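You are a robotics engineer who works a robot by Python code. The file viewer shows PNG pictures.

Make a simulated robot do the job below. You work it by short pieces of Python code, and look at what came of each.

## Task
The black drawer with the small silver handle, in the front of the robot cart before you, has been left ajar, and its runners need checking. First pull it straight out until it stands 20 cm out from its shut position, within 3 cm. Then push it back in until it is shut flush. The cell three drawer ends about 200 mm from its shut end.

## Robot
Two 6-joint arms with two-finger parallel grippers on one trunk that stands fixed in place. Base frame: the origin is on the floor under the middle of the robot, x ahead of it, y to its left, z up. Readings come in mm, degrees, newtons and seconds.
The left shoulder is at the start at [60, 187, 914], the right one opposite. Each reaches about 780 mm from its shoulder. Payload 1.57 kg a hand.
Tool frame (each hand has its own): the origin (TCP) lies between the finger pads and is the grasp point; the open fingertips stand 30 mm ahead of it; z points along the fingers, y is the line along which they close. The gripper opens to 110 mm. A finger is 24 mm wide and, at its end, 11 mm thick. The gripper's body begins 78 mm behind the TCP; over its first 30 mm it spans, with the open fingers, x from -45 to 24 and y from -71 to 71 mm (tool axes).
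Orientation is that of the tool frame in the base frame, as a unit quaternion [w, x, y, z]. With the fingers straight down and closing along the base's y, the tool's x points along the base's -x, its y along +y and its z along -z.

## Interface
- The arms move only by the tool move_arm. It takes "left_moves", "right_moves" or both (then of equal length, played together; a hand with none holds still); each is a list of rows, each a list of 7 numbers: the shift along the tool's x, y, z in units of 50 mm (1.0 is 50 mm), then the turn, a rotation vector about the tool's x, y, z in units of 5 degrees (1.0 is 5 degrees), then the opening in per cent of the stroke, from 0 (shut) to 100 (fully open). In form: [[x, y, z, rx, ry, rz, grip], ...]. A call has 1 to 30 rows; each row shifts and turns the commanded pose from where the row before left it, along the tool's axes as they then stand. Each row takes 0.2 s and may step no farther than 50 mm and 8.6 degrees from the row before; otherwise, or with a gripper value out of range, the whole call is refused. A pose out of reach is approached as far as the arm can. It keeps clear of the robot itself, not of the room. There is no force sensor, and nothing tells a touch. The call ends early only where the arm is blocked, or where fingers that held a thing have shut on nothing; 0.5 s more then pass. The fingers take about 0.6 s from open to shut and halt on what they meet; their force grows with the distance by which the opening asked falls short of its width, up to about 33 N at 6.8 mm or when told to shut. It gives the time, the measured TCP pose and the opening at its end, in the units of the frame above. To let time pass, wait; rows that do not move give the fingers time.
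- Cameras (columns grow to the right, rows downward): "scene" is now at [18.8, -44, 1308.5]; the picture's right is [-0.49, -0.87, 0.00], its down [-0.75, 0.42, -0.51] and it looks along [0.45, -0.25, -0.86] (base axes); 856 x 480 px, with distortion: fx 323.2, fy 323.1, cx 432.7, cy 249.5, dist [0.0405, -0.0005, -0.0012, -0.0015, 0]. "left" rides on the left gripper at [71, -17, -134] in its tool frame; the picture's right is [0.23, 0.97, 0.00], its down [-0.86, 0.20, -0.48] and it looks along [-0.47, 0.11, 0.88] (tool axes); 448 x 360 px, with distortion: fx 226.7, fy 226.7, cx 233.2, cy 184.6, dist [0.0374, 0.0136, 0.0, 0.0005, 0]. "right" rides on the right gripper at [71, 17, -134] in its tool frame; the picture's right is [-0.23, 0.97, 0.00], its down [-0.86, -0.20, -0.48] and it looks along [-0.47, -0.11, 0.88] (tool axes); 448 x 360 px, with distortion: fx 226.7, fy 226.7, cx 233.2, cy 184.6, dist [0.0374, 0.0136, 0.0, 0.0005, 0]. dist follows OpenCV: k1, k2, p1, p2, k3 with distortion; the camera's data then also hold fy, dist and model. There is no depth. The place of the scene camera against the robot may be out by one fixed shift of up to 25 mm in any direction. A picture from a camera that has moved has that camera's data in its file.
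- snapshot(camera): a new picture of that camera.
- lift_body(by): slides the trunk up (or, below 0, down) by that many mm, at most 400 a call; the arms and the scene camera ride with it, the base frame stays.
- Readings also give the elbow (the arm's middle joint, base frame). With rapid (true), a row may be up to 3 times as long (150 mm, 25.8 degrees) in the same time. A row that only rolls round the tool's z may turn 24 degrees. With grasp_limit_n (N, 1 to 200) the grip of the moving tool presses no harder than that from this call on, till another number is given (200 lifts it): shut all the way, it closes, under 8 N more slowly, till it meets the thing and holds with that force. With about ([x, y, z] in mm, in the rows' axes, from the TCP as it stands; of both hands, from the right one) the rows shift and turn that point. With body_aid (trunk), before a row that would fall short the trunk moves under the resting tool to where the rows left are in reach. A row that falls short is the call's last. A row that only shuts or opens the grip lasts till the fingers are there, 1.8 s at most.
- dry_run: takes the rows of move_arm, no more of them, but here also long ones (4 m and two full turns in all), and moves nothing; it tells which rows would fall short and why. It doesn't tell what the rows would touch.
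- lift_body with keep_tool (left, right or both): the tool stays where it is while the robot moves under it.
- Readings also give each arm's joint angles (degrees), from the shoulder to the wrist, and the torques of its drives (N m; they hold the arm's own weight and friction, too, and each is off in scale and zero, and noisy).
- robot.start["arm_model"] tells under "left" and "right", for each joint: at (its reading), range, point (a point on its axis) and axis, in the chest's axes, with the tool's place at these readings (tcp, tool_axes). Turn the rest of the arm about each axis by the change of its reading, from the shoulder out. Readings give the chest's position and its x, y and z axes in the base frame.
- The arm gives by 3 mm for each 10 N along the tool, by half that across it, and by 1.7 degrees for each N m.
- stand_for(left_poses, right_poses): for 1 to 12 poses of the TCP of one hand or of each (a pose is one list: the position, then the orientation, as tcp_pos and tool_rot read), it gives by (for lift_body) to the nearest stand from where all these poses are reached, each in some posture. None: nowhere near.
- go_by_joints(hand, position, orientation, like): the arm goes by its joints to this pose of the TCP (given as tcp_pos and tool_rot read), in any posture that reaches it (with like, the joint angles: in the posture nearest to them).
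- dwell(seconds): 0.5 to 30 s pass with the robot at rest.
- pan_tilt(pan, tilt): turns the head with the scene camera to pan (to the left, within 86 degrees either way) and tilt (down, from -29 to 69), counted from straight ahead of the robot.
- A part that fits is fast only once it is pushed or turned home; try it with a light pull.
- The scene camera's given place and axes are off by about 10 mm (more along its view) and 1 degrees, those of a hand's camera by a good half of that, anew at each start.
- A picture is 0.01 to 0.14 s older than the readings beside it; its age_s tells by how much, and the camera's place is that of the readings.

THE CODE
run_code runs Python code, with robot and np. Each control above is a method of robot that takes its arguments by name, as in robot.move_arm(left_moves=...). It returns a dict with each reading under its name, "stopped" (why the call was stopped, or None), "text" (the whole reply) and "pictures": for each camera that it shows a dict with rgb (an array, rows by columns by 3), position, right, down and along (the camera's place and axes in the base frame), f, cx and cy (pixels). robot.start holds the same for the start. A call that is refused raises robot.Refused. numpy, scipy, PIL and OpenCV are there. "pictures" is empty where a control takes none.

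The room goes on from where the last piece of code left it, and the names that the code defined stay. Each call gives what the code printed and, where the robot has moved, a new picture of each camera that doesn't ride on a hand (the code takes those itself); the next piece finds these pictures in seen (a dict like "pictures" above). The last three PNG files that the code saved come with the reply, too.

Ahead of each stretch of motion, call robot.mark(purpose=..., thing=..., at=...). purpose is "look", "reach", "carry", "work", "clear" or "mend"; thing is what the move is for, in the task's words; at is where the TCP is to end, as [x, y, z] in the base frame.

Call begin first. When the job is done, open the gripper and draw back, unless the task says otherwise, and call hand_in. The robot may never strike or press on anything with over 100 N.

Request:
begin()

```text
The code runs in /workdir/runs/start0.
clock: 0.0
left_tcp_pos: [423.1, 135.2, 769.5]
left_tool_rot: [0.0, 0.001, 1.0, -0.001]
left_grip_width: 110.0
left_joint angles: [-8.1, 25.9, 0.0, 105.8, 0.0, 48.2, 8.1]
left_joint torques: [0.75, -13.46, -1.03, -4.64, 0.08, 0.04, -0.01]
left_elbow: [214.1, 165.0, 1156.5]
right_tcp_pos: [422.2, -273.2, 782.8]
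right_tool_rot: [0.0, 0.0, 1.0, 0.0]
right_grip_width: 110.0
right_joint angles: [13.4, 25.8, 0.0, 102.7, 0.0, 51.5, -13.4]
right_joint torques: [0.4, -10.74, 0.12, -3.26, 0.0, -0.09, -0.03]
right_elbow: [208.5, -226.0, 1154.2]
trunk travel left (down, up): [-442.0, 548.0]
chest position: [1.4, 0.2, 912.3]
chest axes: [[1.0, -0.0002, -0.0013], [0.0002, 1.0, 0.0004], [0.0013, -0.0004, 1.0]]
head pan, tilt: [-29.4, 59.0]
at 0 s; pictures: scene
```

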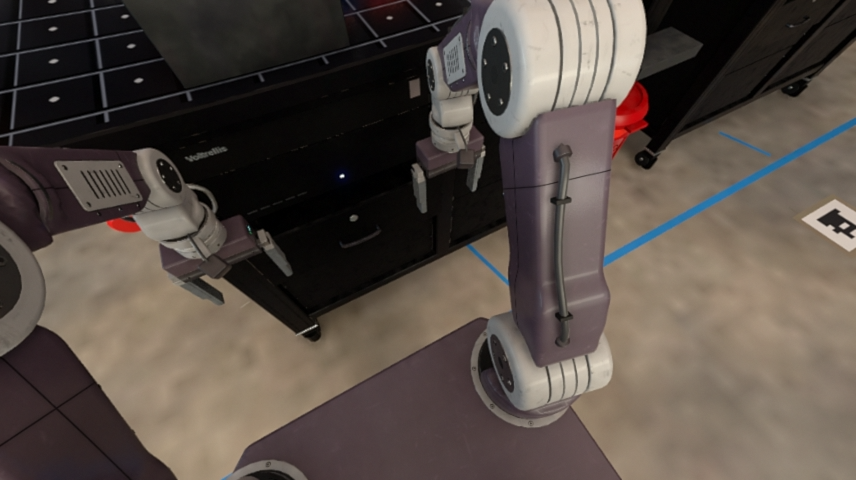

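```python
from PIL import Image
import cv2
print(robot.start.keys())
print(robot.start['arm_model'])
P={}
for c in ['scene','left','right']:
    r=robot.snapshot(camera=c)
    p=r['pictures'][c]; P[c]=p
    print(c,{k:v for k,v in p.items() if k!='rgb'})
def save(p,name,g=0.55,s=2,crop=None):
    a=p['rgb'] if isinstance(p,dict) else p
    if crop: a=a[crop[1]:crop[3],crop[0]:crop[2]]
    a=(255*(a/255.)**g).astype(np.uint8)
    Image.fromarray(a).resize((int(a.shape[1]*s),int(a.shape[0]*s)),Image.BICUBIC).save(name)
save(P['scene'],'scene.png');save(P['left'],'left.png');save(P['right'],'right.png')
```

```text
dict_keys(['stopped', 'text', 'clock', 'left_tcp_pos', 'left_tool_rot', 'left_grip_width', 'left_joint angles', 'left_joint torques', 'left_elbow', 'right_tcp_pos', 'right_tool_rot', 'right_grip_width', 'right_joint angles', 'right_joint torques', 'right_elbow', 'trunk travel left (down, up)', 'chest position', 'chest axes', 'head pan, tilt', 'pictures', 'arm_model'])
{'left': {'at': [-8.13, 25.95, 0.0, 105.83, 0.01, 48.19, 8.11], 'range': [[-129.0, 129.0], [-18.0, 155.0], [0.0, 0.0], [2.0, 147.0], [-164.0, 164.0], [-55.0, 115.0], [-172.0, 172.0]], 'point': [[58.9, 187.7, -99.7], [58.8, 187.7, 0.3], [95.8, 182.5, 77.5], [211.9, 165.9, 242.8], [293.4, 154.3, 214.3], [419.7, 136.2, 100.6], [419.8, 136.2, 30.6]], 'axis': [[-0.0013, 0.0004, 1.0], [0.1414, 0.9899, -0.0002], [0.0, 0.0, 0.0], [0.1414, 0.9899, -0.0002], [-0.7391, 0.1057, 0.6652], [0.1413, 0.99, -0.0003], [-0.002, 0.0006, 1.0]], 'slides': [False, False, False, False, False, False, False], 'tcp': [420.2, 136.1, -142.4], 'tool_axes': [[-1.0, 0.0003, -0.002], [0.0003, 1.0, -0.0006], [0.002, -0.0006, -1.0]]}, 'right': {'at': [13.38, 25.75, 0.0, 102.67, -0.01, 51.53, -13.37], 'range': [[-129.0, 129.0], [-18.0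, 155.0], [0.0, 0.0], [2.0, 147.0], [-164.0, 164.0], [-55.0, 115.0], [-172.0, 172.0]], 'point': [[58.9, -187.0, -99.5], [58.8, -187.0, 0.5], [94.9, -195.6, 77.7], [208.5, -222.6, 243.5], [290.0, -242.0, 219.8], [420.4, -273.0, 113.8], [420.5, -273.1, 43.8]], 'axis': [[0.0013, -0.0004, -1.0], [0.2315, 0.9728, -0.0001], [0.0, 0.0, 0.0], [0.2315, 0.9728, -0.0001], [0.763, -0.1816, -0.6204], [0.2314, 0.9729, -0.0002], [0.0021, -0.0007, -1.0]], 'slides': [False, False, False, False, False, False, False], 'tcp': [420.9, -273.2, -129.2], 'tool_axes': [[-1.0, 0.0002, -0.0021], [0.0002, 1.0, -0.0007], [0.0021, -0.0007, -1.0]]}}
scene {'position': array([  18.8,  -44. , 1308.5]), 'right': array([-4.916e-01, -8.708e-01,  3.000e-04]), 'down': array([-0.7469,  0.4215, -0.5143]), 'along': array([ 0.4477, -0.2531, -0.8576]), 'f': 323.2, 'cx': 432.7, 'cy': 249.5, 'fy': 323.1, 'dist': array([ 0.0405, -0.0005, -0.0012, -0.0015,  0.    ]), 'model': 'radial', 'age_s': 0.077}
left {'position': array([352.3, 118.1, 904.8]), 'right': array([-2.272e-01,  9.739e-01, -1.000e-04]), 'down': array([0.8547, 0.1995, 0.4791]), 'along': array([ 0.4665,  0.1088, -0.8778]), 'f': 226.7, 'cx': 233.2, 'cy': 184.6, 'fy': 226.7, 'dist': array([0.0374, 0.0136, 0.    , 0.0005, 0.    ]), 'model': 'radial', 'age_s': 0.076}
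right {'position': array([ 352.8, -257. ,  916.1]), 'right': array([0.2279, 0.9737, 0.0016]), 'down': array([ 0.855 , -0.201 ,  0.4781]), 'along': array([ 0.4659, -0.1075, -0.8784]), 'f': 226.7, 'cx': 233.2, 'cy': 184.6, 'fy': 226.7, 'dist': array([0.0374, 0.0136, 0.    , 0.0005, 0.    ]), 'model': 'radial', 'age_s': 0.101}
at 0 s; pictures: scene.png, left.png, right.png
```

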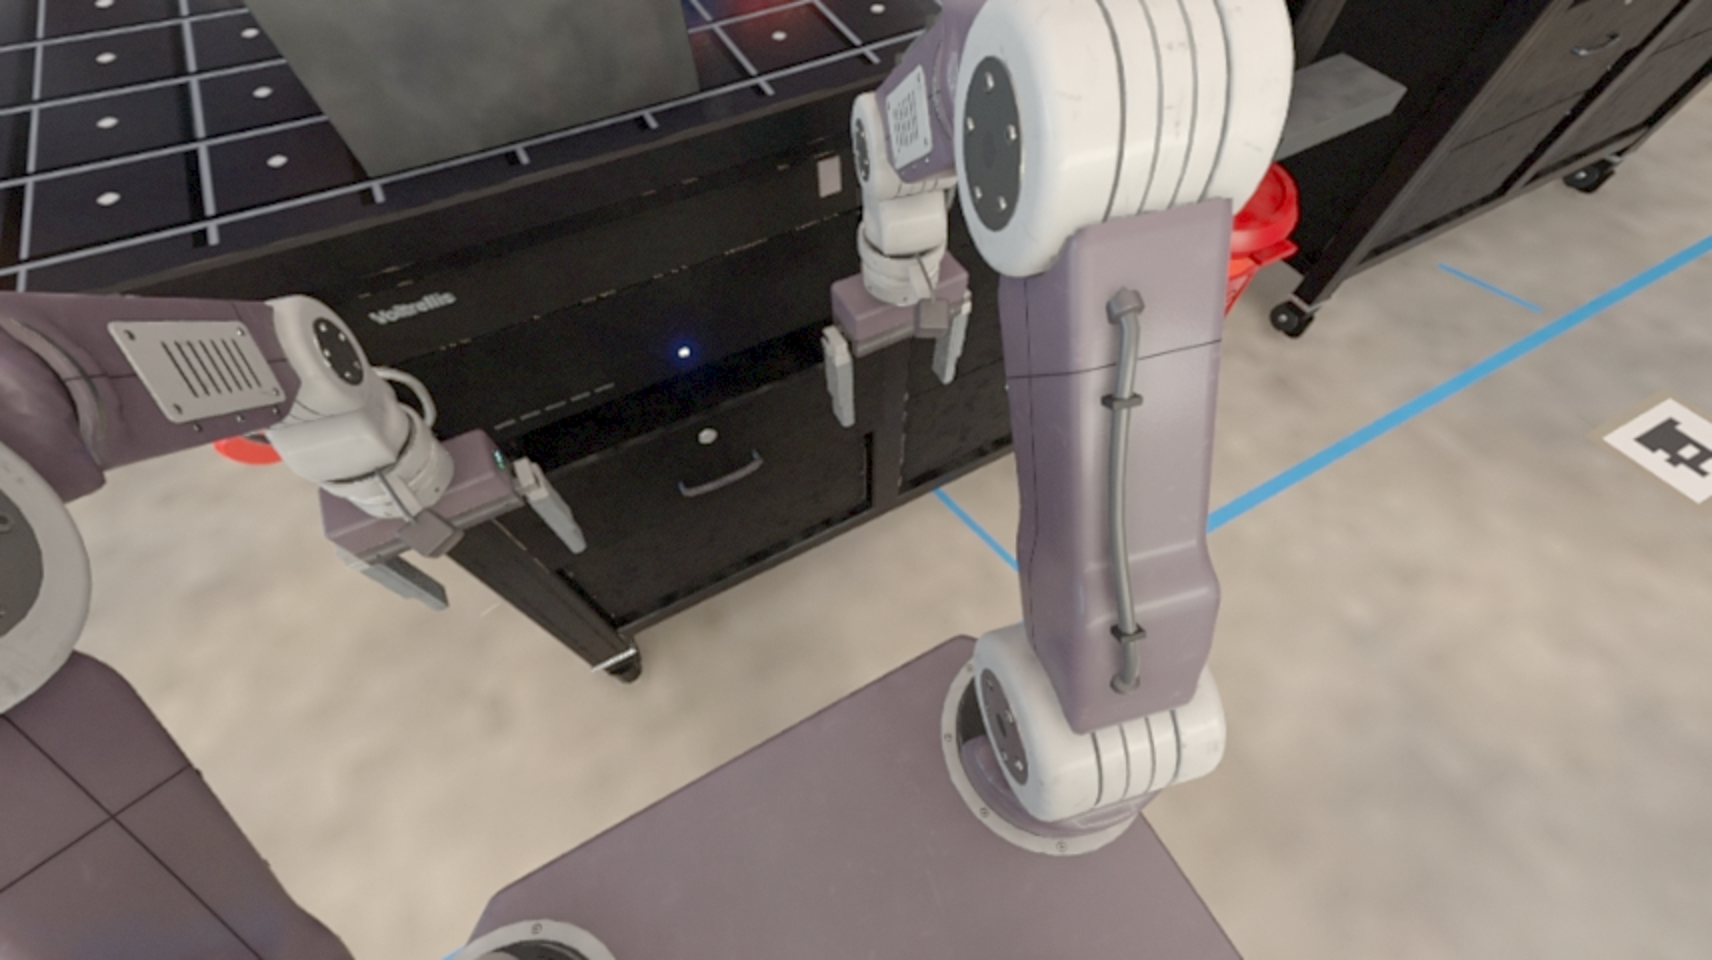

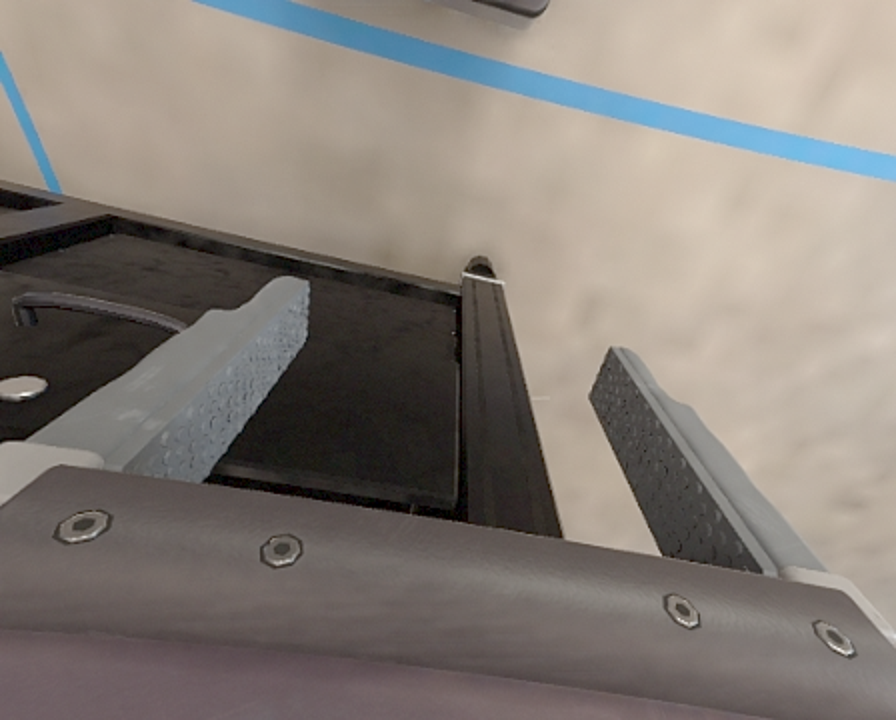

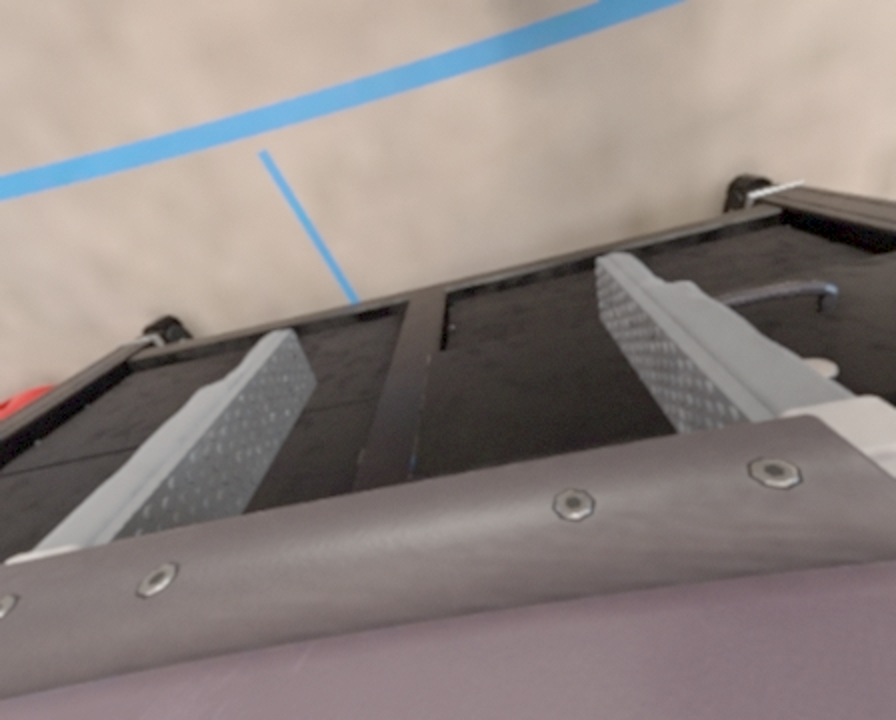

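```python
save(P['scene'],'scene.png',g=0.45,s=6,crop=(230,140,480,350));save(P['left'],'left.png',g=.5,s=5,crop=(0,80,300,280));save(P['right'],'right.png',g=.5,s=5,crop=(170,70,448,260))
```

```text
at 0 s; pictures: scene.png, left.png, right.png
```

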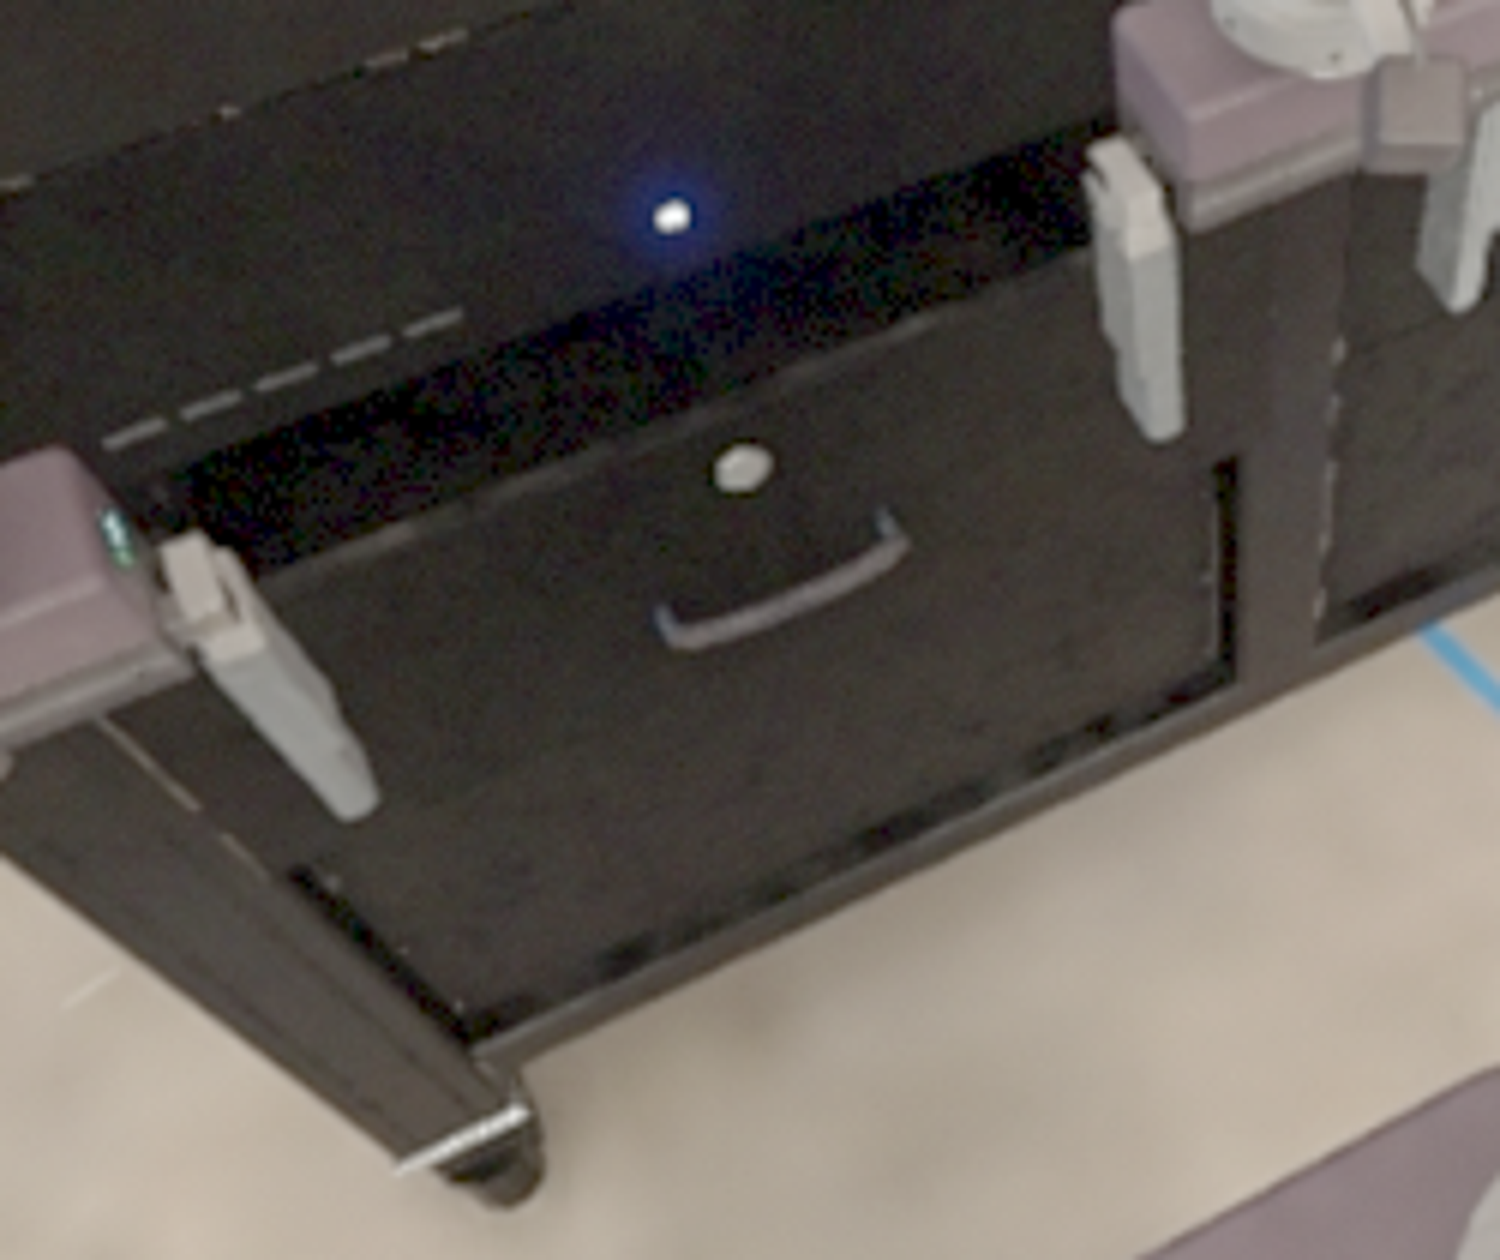

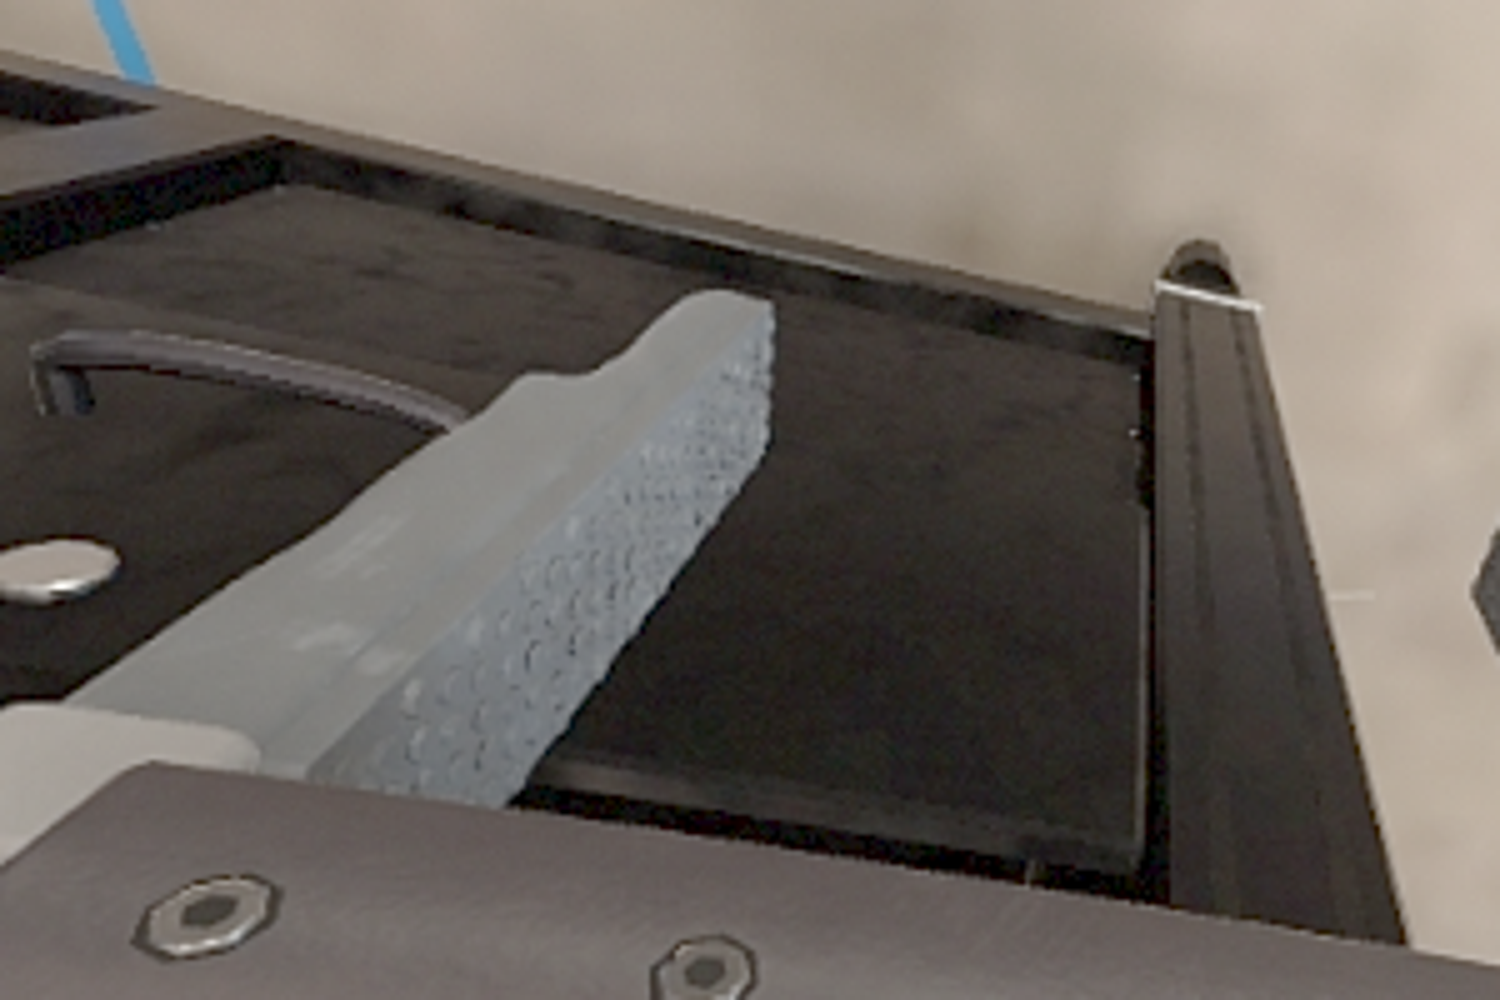

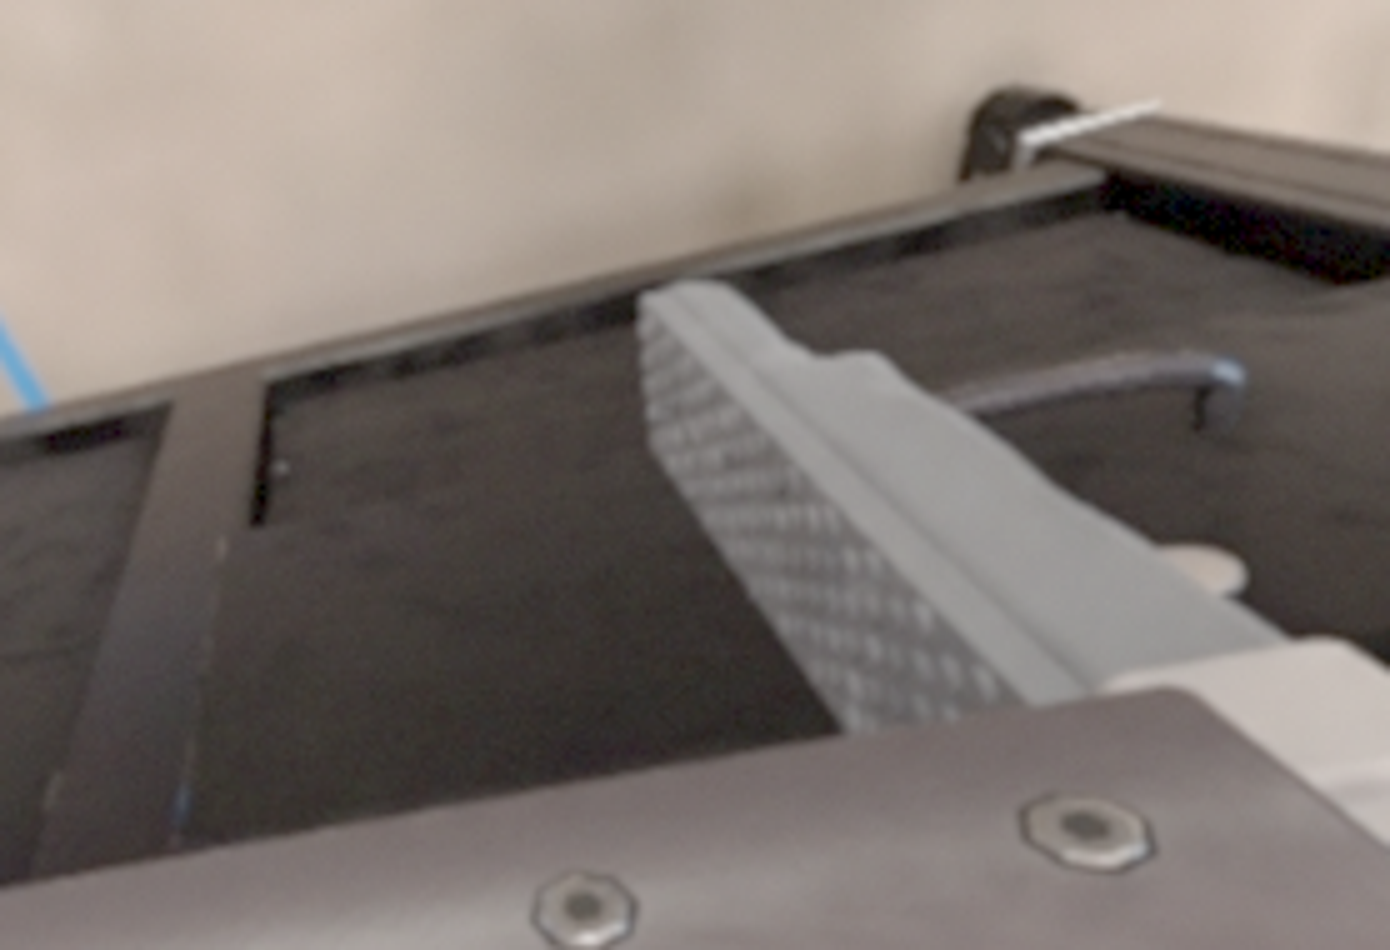

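```python
from scipy.spatial.transform import Rotation as Rot
def KD(p): return np.array([[p['f'],0,p['cx']],[0,p.get('fy',p['f']),p['cy']],[0,0,1.]]),np.array(p['dist'],float)
def Rc(p): return np.array([p['right'],p['down'],p['along']],float).T
def ray(p,uv):
    K,D=KD(p); n=cv2.undistortPoints(np.array([[uv]],float),K,D)[0,0]
    d=Rc(p)@np.array([n[0],n[1],1]); return np.array(p['position'],float),d/np.linalg.norm(d)
def proj(p,X):
    K,D=KD(p); Y=(np.atleast_2d(np.array(X,float))-p['position'])@Rc(p)
    return cv2.projectPoints(Y,np.zeros(3),np.zeros(3),K,D)[0][:,0]
def tri(*obs):
    A=np.zeros((3,3));b=np.zeros(3);rs=[ray(p,uv) for p,uv in obs]
    for o,d in rs:
        M=np.eye(3)-np.outer(d,d);A+=M;b+=M@o
    X=np.linalg.solve(A,b)
    return X.round(1),[round(float(np.linalg.norm(np.cross(X-o,d))),1) for o,d in rs]
def onpl(p,uv,ax,val):
    o,d=ray(p,uv); return (o+d*(val-o[ax])/d[ax]).round(1)
S=lambda u,v:(P['scene'],(230+u/6-.5,140+v/6-.5))
L=lambda u,v:(P['left'],(u/5-.5,80+v/5-.5))
R=lambda u,v:(P['right'],(170+u/5-.5,70+v/5-.5))
print('lock',tri(S(743,468),L(52,568),R(1195,568)),tri(L(52,568),R(1195,568)))
print('handle right end',tri(S(900,542),L(50,350)))
print('handle left end',tri(S(675,638),R(1232,372)))
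print('handle right foot',tri(S(882,515),L(65,408)))
print('handle left foot',tri(S(660,610),R(1215,425)))
print('frame corner bottom right',tri(S(1237,680),L(277,138),R(268,380)),tri(L(277,138),R(268,380)))
print('frame corner bottom left',tri(S(472,1045),L(1152,340),R(1105,178)),tri(L(1152,340),R(1105,178)))
print('white bar L',tri(S(397,1168),L(1260,306),R(1160,105)),tri(L(1260,306),R(1160,105)))
print('white bar R',tri(S(525,1110),L(1157,287),R(1022,140)),tri(L(1157,287),R(1022,140)))
print('fingertips in scene',proj(P['scene'],[[423.1,135.2-60,739.5],[423.1,135.2+60,739.5],[422.2,-273.2+60,752.8],[422.2,-273.2-60,752.8]])*2)
# blue line
for uv in [(0,187),(300,107),(640,8)]: print('R',onpl(P['right'],(uv[0]/2,uv[1]/2),2,0))
for uv in [(260,6),(500,76),(890,166)]: print('L',onpl(P['left'],(uv[0]/2,uv[1]/2),2,0))
for uv in [(1215,520),(1700,250)]: print('S',onpl(P['scene'],(uv[0]/2,uv[1]/2),2,0))
```

```text
lock (array([525.8, -95.6, 680.7]), [13.7, 12.1, 7.4]) (array([528.7, -87. , 681.8]), [6.2, 6.2])
handle right end (array([ 533.7, -165.2,  579.9]), [7.5, 7.5])
handle left end (array([495.5, -54.8, 630.9]), [3.9, 3.9])
handle right foot (array([ 550.5, -163.8,  581.7]), [7.7, 7.7])
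handle left foot (array([511.7, -54.7, 628.9]), [3.1, 3.1])
frame corner bottom right (array([ 583. , -356.2,  205.4]), [17.7, 9.9, 13.2]) (array([ 580.6, -340.7,  224.3]), [5.5, 5.5])
frame corner bottom left (array([577.6, 153.1, 221.3]), [13.2, 13.6, 6.7]) (array([582.1, 162.3, 214.6]), [8.0, 8.0])
white bar L (array([564.6, 226.9, 143.4]), [11.0, 12.0, 5.8]) (array([568.6, 235.1, 137. ]), [7.3, 7.3])
white bar R (array([569.5, 154.4, 129. ]), [14.3, 14.5, 7.3]) (array([573.8, 162.9, 124.7]), [8.8, 8.8])
fingertips in scene [[555.64025739 540.63837207]
 [423.40688109 597.80204285]
 [818.09252722 418.72674021]
 [912.6723073  377.17297308]]
R [  282.5 -1102.3     0. ]
R [ 272.1 -531.2    0. ]
R [273.4  42.4   0. ]
L [ 284.4 -224.9    0. ]
L [281.  158.5   0. ]
L [268.5 861.8  -0. ]
S [  258.2 -1100.9     0. ]
S [  249.4 -2902.2     0. ]
at 0 s; pictures: none, as the robot has not moved
```

```python
def q2R(q): return Rot.from_quat([q[1],q[2],q[3],q[0]]).as_matrix()
def R2q(M):
    q=Rot.from_matrix(M).as_quat(); return [float(q[3]),float(q[0]),float(q[1]),float(q[2])]
def overlay(p,pts,name,g=.55,s=3,crop=None,lines=[]):
    a=p['rgb']; crop=crop or (0,0,a.shape[1],a.shape[0])
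    a=a[crop[1]:crop[3],crop[0]:crop[2]]
    a=(255*(a/255.)**g).astype(np.uint8)
    a=cv2.resize(a,None,fx=s,fy=s,interpolation=cv2.INTER_CUBIC)
    f=lambda X:((proj(p,X)+.5-np.array(crop[:2]))*s).round().astype(np.int32)
    if len(pts):
        for u in f(pts): cv2.circle(a,(int(u[0]),int(u[1])),3,(255,0,0),-1)
    for A,B in lines:
        X=np.linspace(A,B,30); Y=(X-p['position'])@Rc(p); X=X[(Y[:,2]>10)&(np.hypot(Y[:,0],Y[:,1])<1.8*Y[:,2])]
        if len(X)>1: cv2.polylines(a,[f(X)],False,(0,255,0),1)
    Image.fromarray(a).save(name)
st=robot.start
allp=[]
for h in ['left','right']:
    M=q2R(st[h+'_tool_rot']);t=np.array(st[h+'_tcp_pos'])
    pts=[t+M@np.array([x,y,z]) for x in(-12,12) for y in(-55,55) for z in (30,0,-30)]+[t+M@np.array([x,y,30]) for x in(-12,12) for y in(-66,66)]
    allp+=pts
    overlay(P[h],pts,h+'.png')
overlay(P['scene'],allp,'scene.png',s=4,crop=(140,110,520,330))
def ori(pitch,sgn=1,yaw=0):
    a=np.radians(pitch); z=np.array([np.cos(a),0,-np.sin(a)]); x=np.array([0,sgn,0.]); y=np.cross(z,x)
    return Rot.from_euler('z',yaw,degrees=True).as_matrix()@np.array([x,y,z]).T
for h in ['right','left']:
  for pit in [0,15,25,35,45]:
    for sg in [1,-1]:
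        q=R2q(ori(pit,sg))
        r=robot.stand_for(**{h+'_poses':[[x,-97,625]+q for x in (345,400,480,560)]})
        print(h,pit,sg,r['text'][:200])
```

```text
right 0 1 by: None
right 0 -1 by: None
right 15 1 by: None
right 15 -1 by: None
right 25 1 by: None
right 25 -1 by: None
right 35 1 by: None
right 35 -1 by: None
right 45 1 by: 200.0
right 45 -1 by: 200.0
left 0 1 by: -300.0
left 0 -1 by: -300.0
left 15 1 by: -200.0
left 15 -1 by: -200.0
left 25 1 by: -200.0
left 25 -1 by: -200.0
left 35 1 by: -100.0
left 35 -1 by: -100.0
left 45 1 by: -100.0
left 45 -1 by: -100.0
at 0 s; pictures: scene, left.png, right.png, scene.png
```

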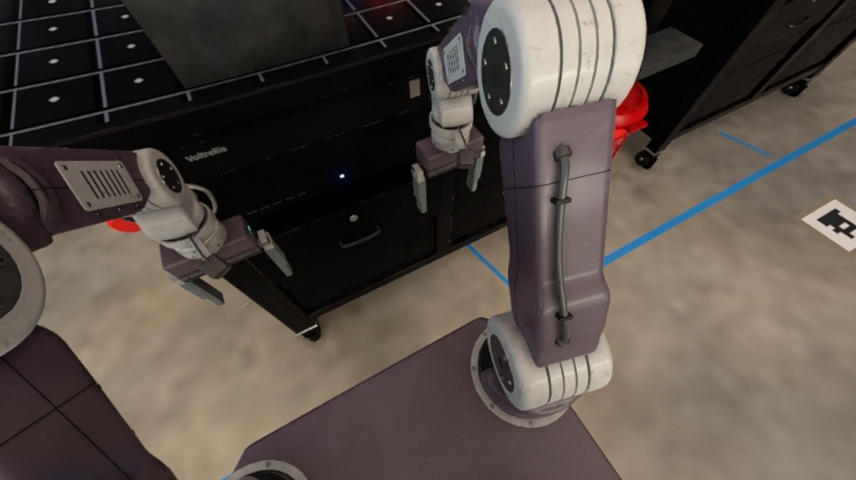

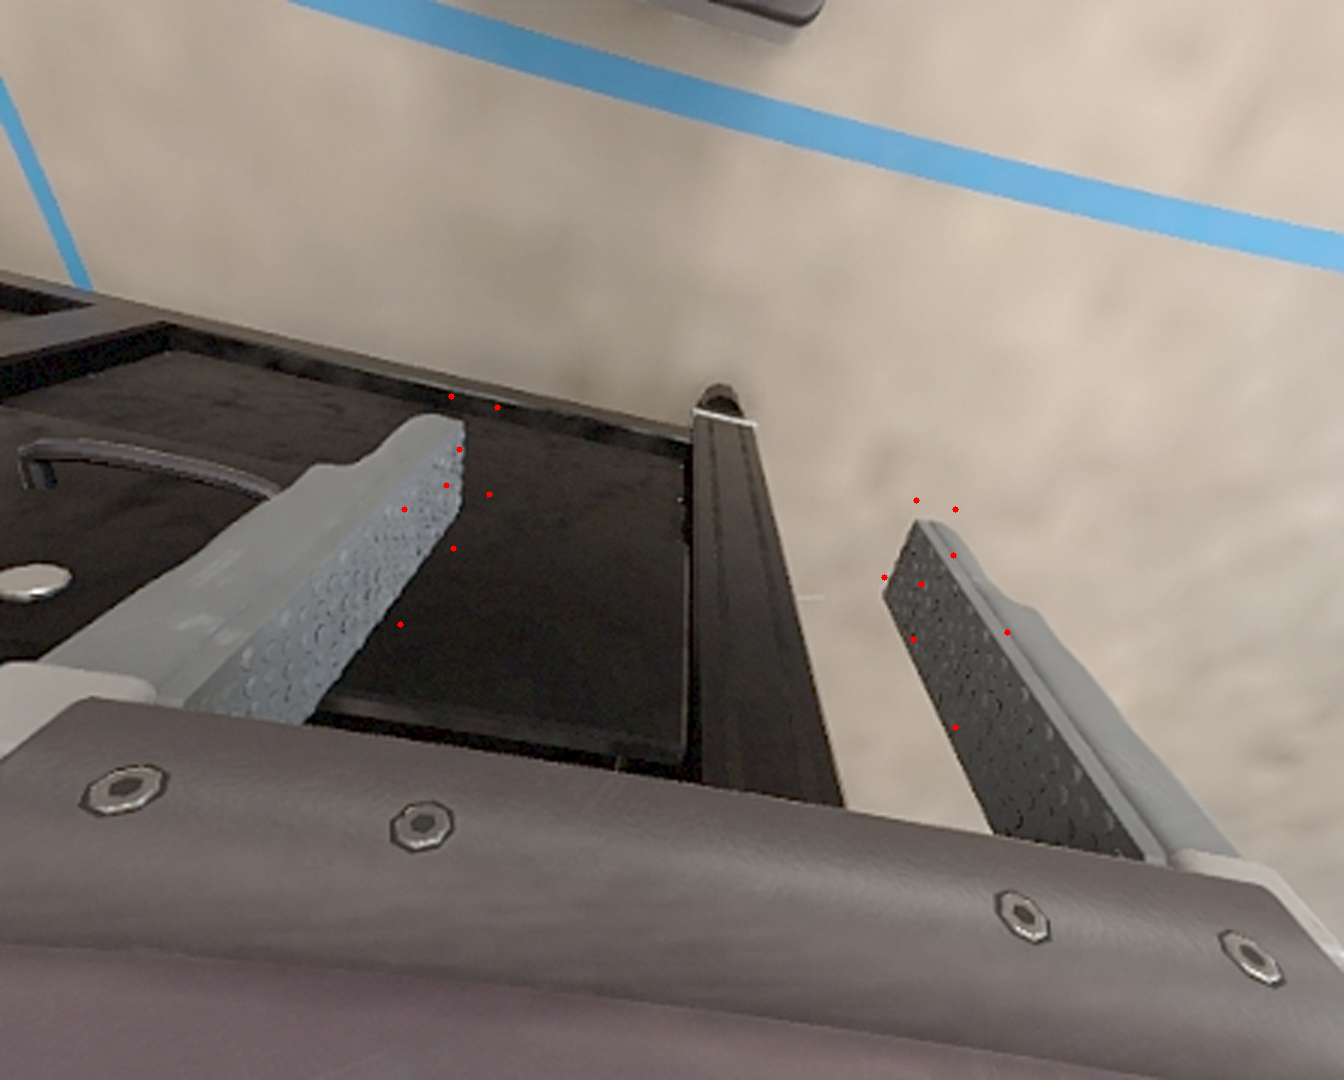

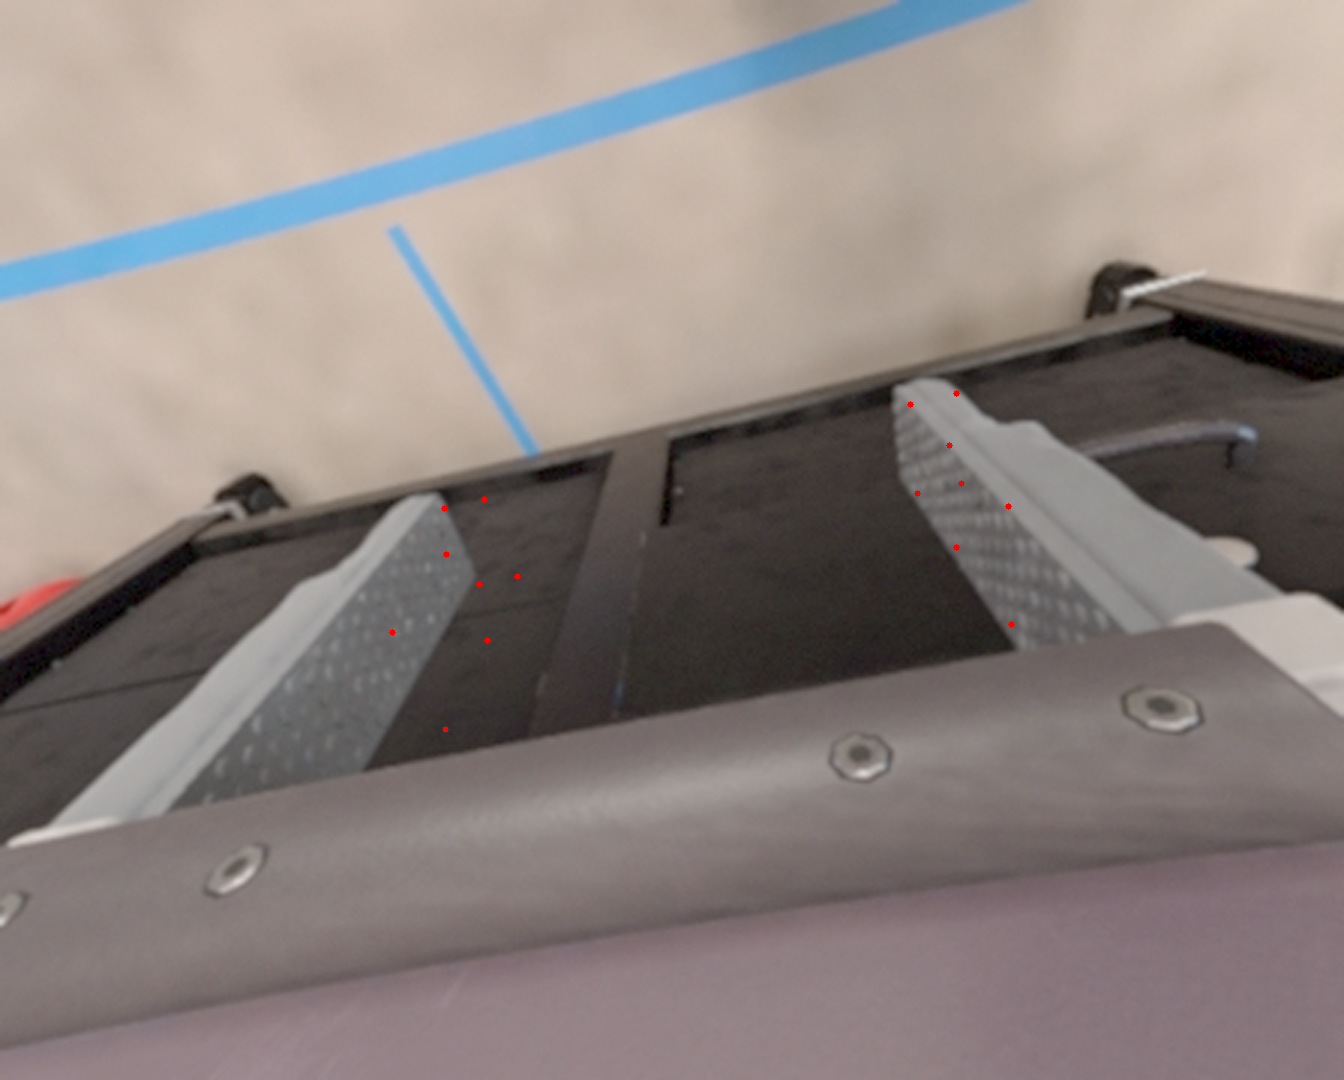

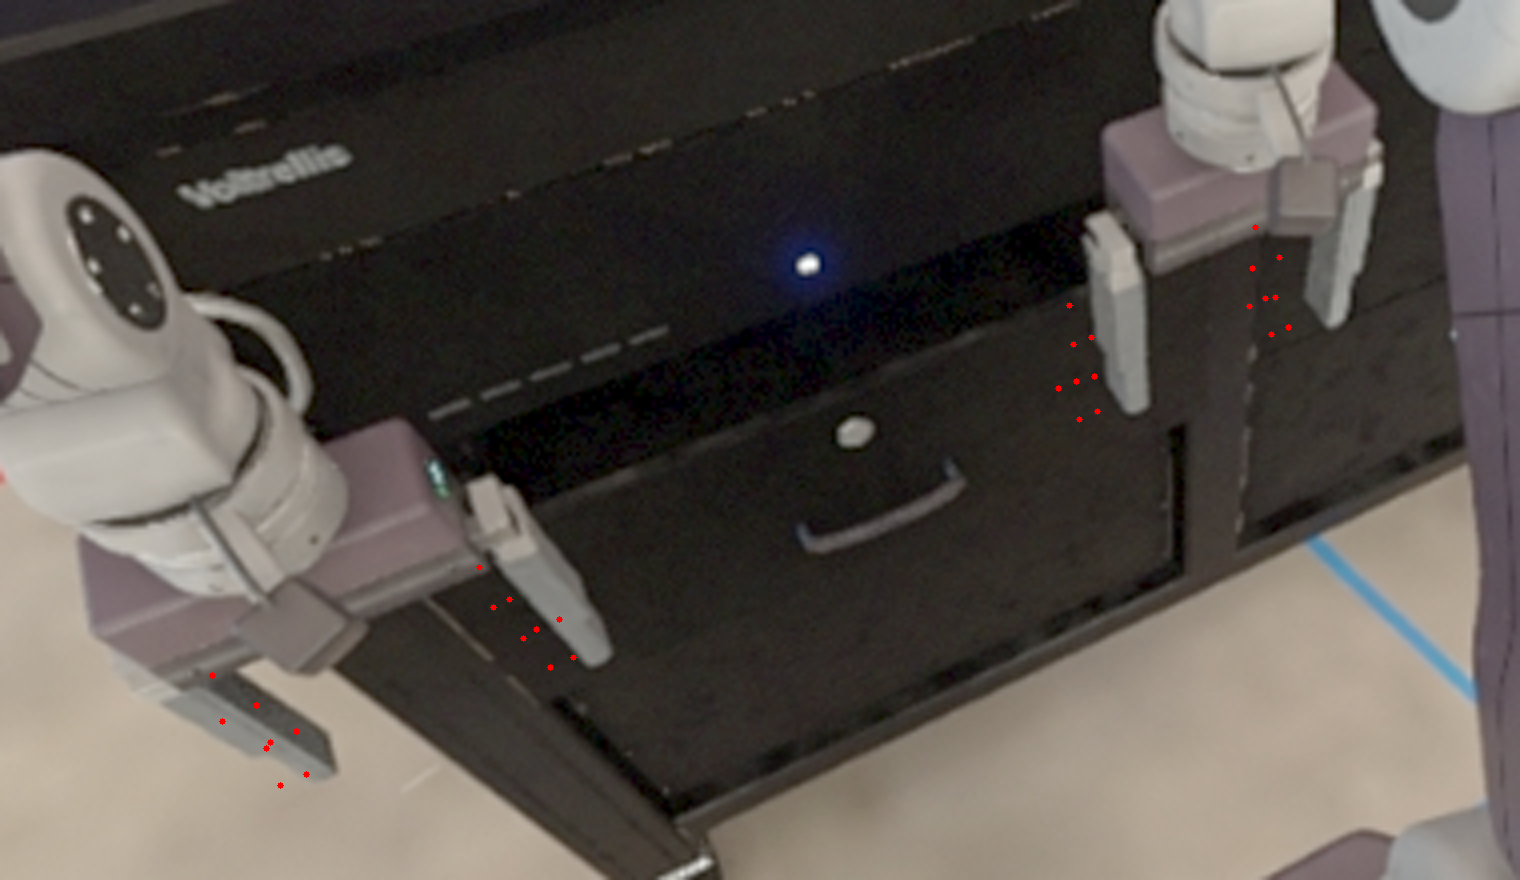

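```python
from scipy.optimize import least_squares
def corr(p,c):
    M=Rc(p); U,_,Vt=np.linalg.svd(M); M=U@Vt
    M2=M@Rot.from_rotvec(np.radians(c[3:])).as_matrix()
    q=dict(p); q['position']=np.array(p['position'])+M@c[:3]; q['right'],q['down'],q['along']=M2.T
    return q
for c in P: P[c]['cam']=c
L3=lambda u,v:(P['left'],(u/3-.5,v/3-.5)); R3=lambda u,v:(P['right'],(u/3-.5,v/3-.5)); S4=lambda u,v:(P['scene'],(140+u/4-.5,110+v/4-.5))
pts={'lock':[S(743,468),L(52,568),R(1195,568)],
'hR':[S(900,542),L(50,350)],'hL':[S(675,638),R(1232,372)],'fR':[S(882,515),L(65,408)],'fL':[S(660,610),R(1215,425)],
'cR':[S(1237,680),L(277,138),R(268,380)],'cL':[S(472,1045),L(1152,340),R(1105,178)],
'wL':[S(397,1168),L(1260,306),R(1160,105)],'wR':[S(525,1110),L(1157,287),R(1022,140)],
'c2':[S(1315,638),L(160,107),R(172,402)]}
TT={h:(np.array(st[h+'_tcp_pos']),q2R(st[h+'_tool_rot'])) for h in['left','right']}
# tool points: g=[half gap, tip z, half width, sx, sy1, sy2, sz]
def toolobs(g):
    o=[]
    T=lambda h,v:TT[h][0]+TT[h][1]@np.array(v)
    o+=[(L3(463,422),T('left',[g[2],-g[0],g[1]])),(L3(460,510),T('left',[-g[2],-g[0],g[1]])),(L3(920,521),T('left',[g[2],g[0],g[1]])),(L3(884,594),T('left',[-g[2],g[0],g[1]]))]
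    o+=[(R3(441,495),T('right',[g[2],-g[0],g[1]])),(R3(474,572),T('right',[-g[2],-g[0],g[1]])),(R3(895,390),T('right',[g[2],g[0],g[1]])),(R3(900,480),T('right',[-g[2],g[0],g[1]]))]
    o+=[(L3(125,788),T('left',[g[3],-g[5],g[6]])),(L3(422,825),T('left',[g[3],-g[4],g[6]])),(L3(1023,916),T('left',[g[3],g[4],g[6]])),(L3(1251,957),T('left',[g[3],g[5],g[6]]))]
    o+=[(R3(1162,708),T('right',[g[3],g[5],g[6]])),(R3(861,756),T('right',[g[3],g[4],g[6]])),(R3(236,870),T('right',[g[3],-g[4],g[6]]))]
    o+=[(S4(600,662),T('left',[g[2],-g[0]-5,g[1]])),(S4(325,777),T('left',[g[2],g[0]+5,g[1]])),(S4(1135,411),T('right',[g[2],g[0]+5,g[1]])),(S4(1336,324),T('right',[g[2],-g[0]-5,g[1]]))]
    return o
CI={'scene':0,'left':1,'right':2}
def BA(pts,extra=None,show=True):
    names=list(pts)
    x0=np.concatenate([np.zeros(18),[57,30,12,24,25,48,-90]]+[tri(*pts[n])[0] for n in names])
    def res(x):
        C=x[:18].reshape(3,6); g=x[18:25]; X=dict(zip(names,x[25:].reshape(-1,3)))
        cache={}
        def cp(p):
            if id(p) not in cache: cache[id(p)]=corr(p,C[CI[p['cam']]])
            return cache[id(p)]
        r=[C[0,:3]/14,C[0,3:]/.8,C[1,:3]/4,C[1,3:]/.5,C[2,:3]/4,C[2,3:]/.5,[(g[0]-55)/3,(g[1]-30)/1,(g[2]-12)/1,(g[3]-24)/1.5]]
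        for (p,uv),Y in toolobs(g): r.append((proj(cp(p),Y)[0]-uv)/.8)
        for n in names:
            for p,uv in pts[n]: r.append((proj(cp(p),X[n])[0]-uv)/.8)
        if extra: r.append(extra(X))
        return np.concatenate(r)
    s=least_squares(res,x0,loss='soft_l1',f_scale=1.5)
    x=s.x; X=dict(zip(names,x[25:].reshape(-1,3)))
    if show:
        print('cost',s.cost,len(s.fun));print(x[:18].reshape(3,6).round(2),x[18:25].round(1))
        for n in names: print(n,X[n].round(1),[np.round(proj(corr(p,x[:18].reshape(3,6)[CI[p['cam']]]),X[n])[0]-uv,1).tolist() for p,uv in pts[n]])
    return x[:18].reshape(3,6),x[18:25],X
ex=lambda X:np.array([X['hR'][2]-X['hL'][2],X['fR'][2]-X['hR'][2],X['fL'][2]-X['hL'][2],X['cR'][2]-X['cL'][2],X['c2'][2]-X['cR'][2],X['wL'][2]-X['wR'][2]])/1.
C,G,X=BA(pts,ex)
```

```text
cost 19.560164962266928 118
[[-1.833e+01 -5.190e+00  1.839e+01 -3.600e-01 -7.000e-01 -4.800e-01]
 [ 3.330e+00 -4.620e+00  5.580e+00 -1.000e-02  7.000e-02  2.900e-01]
 [ 7.820e+00  8.100e-01  6.380e+00 -3.100e-01 -1.100e-01  3.300e-01]] [ 56.9  29.3  11.5  23.8  25.9  47.1 -90.1]
lock [530.  -84.  677.2] [[-0.7, 0.1], [-0.0, -0.8], [-0.0, 0.7]]
hR [ 517.8 -135.1  607.3] [[-0.3, -0.5], [-0.0, -0.3]]
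hL [517.8 -33.2 607.3] [[-0.6, -0.1], [-0.3, -0.2]]
fR [ 534.3 -135.   607.4] [[0.0, -0.6], [0.2, -0.3]]
fL [533.5 -34.6 607.1] [[0.3, -0.3], [0.2, -0.1]]
cR [ 584.8 -339.   211.9] [[0.1, 0.4], [0.3, 0.6], [-0.9, -0.3]]
cL [586.1 165.8 211.8] [[-0.1, 0.1], [-0.3, -0.3], [0.3, 0.2]]
wL [576.5 243.8 123.4] [[0.2, 0.2], [0.6, 0.3], [-0.4, 0.1]]
wR [576.9 166.4 123.3] [[-0.2, -0.4], [-0.3, -0.6], [0.4, 0.1]]
c2 [ 585.1 -398.6  211.8] [[0.4, 0.9], [-0.7, 1.2], [0.5, -0.5]]
at 0 s; pictures: none, as the robot has not moved
```

```python
np.set_printoptions(suppress=True,precision=1,linewidth=160)
def cc(o): return corr(o[0],C[CI[o[0]['cam']]]),o[1]
for o in [L(100,348),L(200,358),L(300,378),L(400,402),R(1000,397),R(1100,374),R(1180,368),S(740,622),S(800,600),S(860,568)]: print('bar',onpl(*cc(o),2,607.3))
print('drawer top-left',onpl(*cc(L(1140,840)),0,534),'bottom-left',onpl(*cc(L(1143,508)),0,534),onpl(*cc(S(292,868)),0,534))
print('top edge',onpl(*cc(S(400,545)),0,534),onpl(*cc(S(920,330)),0,534),'bottom',onpl(*cc(S(1228,460)),0,534),onpl(*cc(R(258,527)),0,534),onpl(*cc(R(1345,283)),0,534),onpl(*cc(L(5,275)),0,534))
print('lower panel corner',tri(cc(L(280,188)),cc(S(1222,655))),tri(cc(R(1120,214)),cc(L(1137,377)),cc(S(460,1005))))
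AM=st['arm_model']
def fk(h,q,chest=np.array([1.4,.2,912.3]),full=False):
    m=AM[h]; Rm=np.eye(3); t=np.zeros(3); ps=[]
    for i in range(7):
        a=np.array(m['axis'][i]); p=np.array(m['point'][i]); ps.append(Rm@p+t+chest)
        if np.linalg.norm(a)<.5: continue
        Ri=Rot.from_rotvec(a/np.linalg.norm(a)*np.radians(q[i]-m['at'][i])).as_matrix()
        t=t+Rm@(p-Ri@p); Rm=Rm@Ri
    o=(Rm@np.array(m['tcp'])+t+chest,Rm@np.array(m['tool_axes']).T)
    return o+(ps,) if full else o
idx=[0,1,3,4,5,6]
def ik(h,p,M,q0,dz=0):
    rg=np.array(AM[h]['range'])[idx]
    def f(x):
        q=np.zeros(7);q[idx]=x; a,B=fk(h,q,np.array([1.4,.2,912.3+dz]))
        return np.concatenate([a-p,200*Rot.from_matrix(B@M.T).as_rotvec()])
    s=least_squares(f,np.clip(np.array(q0)[idx],rg[:,0]+.01,rg[:,1]-.01),bounds=(rg[:,0],rg[:,1]))
    q=np.zeros(7);q[idx]=s.x
    return q,np.linalg.norm(s.fun),np.min(np.minimum(s.x-rg[:,0],rg[:,1]-s.x))
def ori2(pit,sg,yaw): # yaw about the closing axis, + = fingers point to the left
    return ori(pit,sg)@Rot.from_euler('y',yaw*sg,degrees=True).as_matrix()
bar=np.array([511,-84,607.])
for h,yaws in [('left',[0,-15,-30]),('right',[0,15,30])]:
  for dz in [0,-100,100]:
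    for pit in [20,30,40,50]:
      for yw in yaws:
        M=ori2(pit,1,yw); q=np.array(AM[h]['at']); q[6]=0; out=[];ok=True
        for x in [511,565,440,370]:
            q,e,m=ik(h,np.array([x,-84,607])-18*M[:,2],M,q,dz); out.append((q.round(0),round(e,1),round(m)))
        if max(o[1] for o in out)<1: print(h,dz,pit,yw,out[1][0],out[3][0],min(o[2] for o in out))
```

```text
bar [ 514.8 -123.6  607.3]
bar [ 512.  -100.8  607.3]
bar [512.2 -77.5 607.3]
bar [513.5 -53.4 607.3]
bar [510.7 -91.4 607.3]
bar [510.3 -66.  607.3]
bar [513.7 -46.  607.3]
bar [511.2 -60.7 607.3]
bar [509.3 -86.7 607.3]
bar [ 512.  -115.   607.3]
drawer top-left [534.  157.2 704.4] bottom-left [534.  155.2 542.6] [534.  147.  538.7]
top edge [534.   38.5 705.6] [ 534.  -168.1  708. ] bottom [ 534.  -304.9  533.9] [ 534.  -314.3  536.8] [534.   48.7 533.5] [ 534.  -200.9  540.2]
lower panel corner (array([ 610.1, -341.2,  211.4]), [2.2, 2.2]) (array([601.7, 160.8, 235.4]), [1.5, 2.3, 1.2])
left 0 20 0 [ -46.   79.    0.   88. -129.   61.   79.] [ -77.   76.    0.  113. -106.   72.   99.] 34
left 0 30 0 [ -44.   72.    0.   90. -126.   49.   74.] [ -73.   68.    0.  118. -110.   62.   96.] 29
left 0 40 0 [ -42.   68.    0.   89. -117.   35.   62.] [ -68.   60.    0.  121. -113.   50.   91.] 26
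left 0 50 0 [-39.  65.   0.  83. -94.  24.  36.] [ -62.   54.    0.  121. -112.   38.   82.] 26
left 0 50 -15 [-31.  62.   0.  94.  17. -19. -83.] [-54.  54.   0. 133.  28. -49. -68.] 6
left -100 20 0 [ -46.   61.    0.  101. -127.   58.   74.] [ -77.   55.    0.  127. -104.   70.   92.] 20
left -100 30 0 [ -44.   55.    0.  100. -120.   44.   65.] [ -73.   47.    0.  129. -104.   59.   85.] 18
left -100 40 0 [ -42.   51.    0.   96. -104.   32.   46.] [ -68.   39.    0.  128. -101.   46.   74.] 19
left -100 40 -15 [-33.  48.   0. 107.  24. -27. -91.] [-60.  37.   0. 142.  41. -51. -78.] 4
left -100 50 0 [-39.  50.   0.  88. -71.  25.  11.] [-62.  34.   0. 126. -91.  35.  57.] 21
left -100 50 -15 [ -31.   46.    0.   99. -143.    9.   76.] [ -54.   31.    0.  139. -141.   34.   98.] 8
left -100 50 -30 [-21.  47.   0. 103. -43. -23. -32.] [-41.  34.   0. 147.  -1. -49. -59.] 0
left 100 20 0 [ -46.  100.    0.   64. -128.   60.   77.] [ -77.   96.    0.   92. -106.   72.   98.] 36
left 100 30 0 [ -44.   92.    0.   71. -126.   49.   74.] [ -73.   88.    0.  100. -111.   63.   99.] 38
left 100 40 0 [ -42.   86.    0.   73. -121.   36.   66.] [ -68.   80.    0.  106. -117.   53.   97.] 40
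left 100 50 0 [ -39.   83.    0.   70. -103.   24.   46.] [ -62.   74.    0.  108. -120.   41.   93.] 39
left 100 50 -15 [-31.  80.   0.  81.  14. -24. -79.] [-54.  75.   0. 119.  25. -55. -64.] 0
right 0 20 30 [  5.  78.   0. 108. 144.  78. -83.] [  16.   94.    0.  140.  132.  110. -119.] 5
right 0 30 30 [  5.  72.   0. 110. 142.  65. -75.] [  14.   84.    0.  145.  138.  101. -109.] 2
right 100 20 30 [  5.  99.   0.  85. 144.  76. -82.] [  16.  110.    0.  116.  133.  105. -113.] 10
right 100 30 30 [  5.  92.   0.  90. 142.  66. -75.] [  14.  102.    0.  123.  138.   97. -106.] 18
right 100 40 30 [  5.  86.   0.  92. 137.  54. -65.] [ 11.  94.   0. 128. 142.  87. -97.] 19
right 100 50 30 [  4.  81.   0.  89. 127.  42. -49.] [ 10.  85.   0. 131. 143.  75. -88.] 16
at 0 s; pictures: none, as the robot has not moved
```

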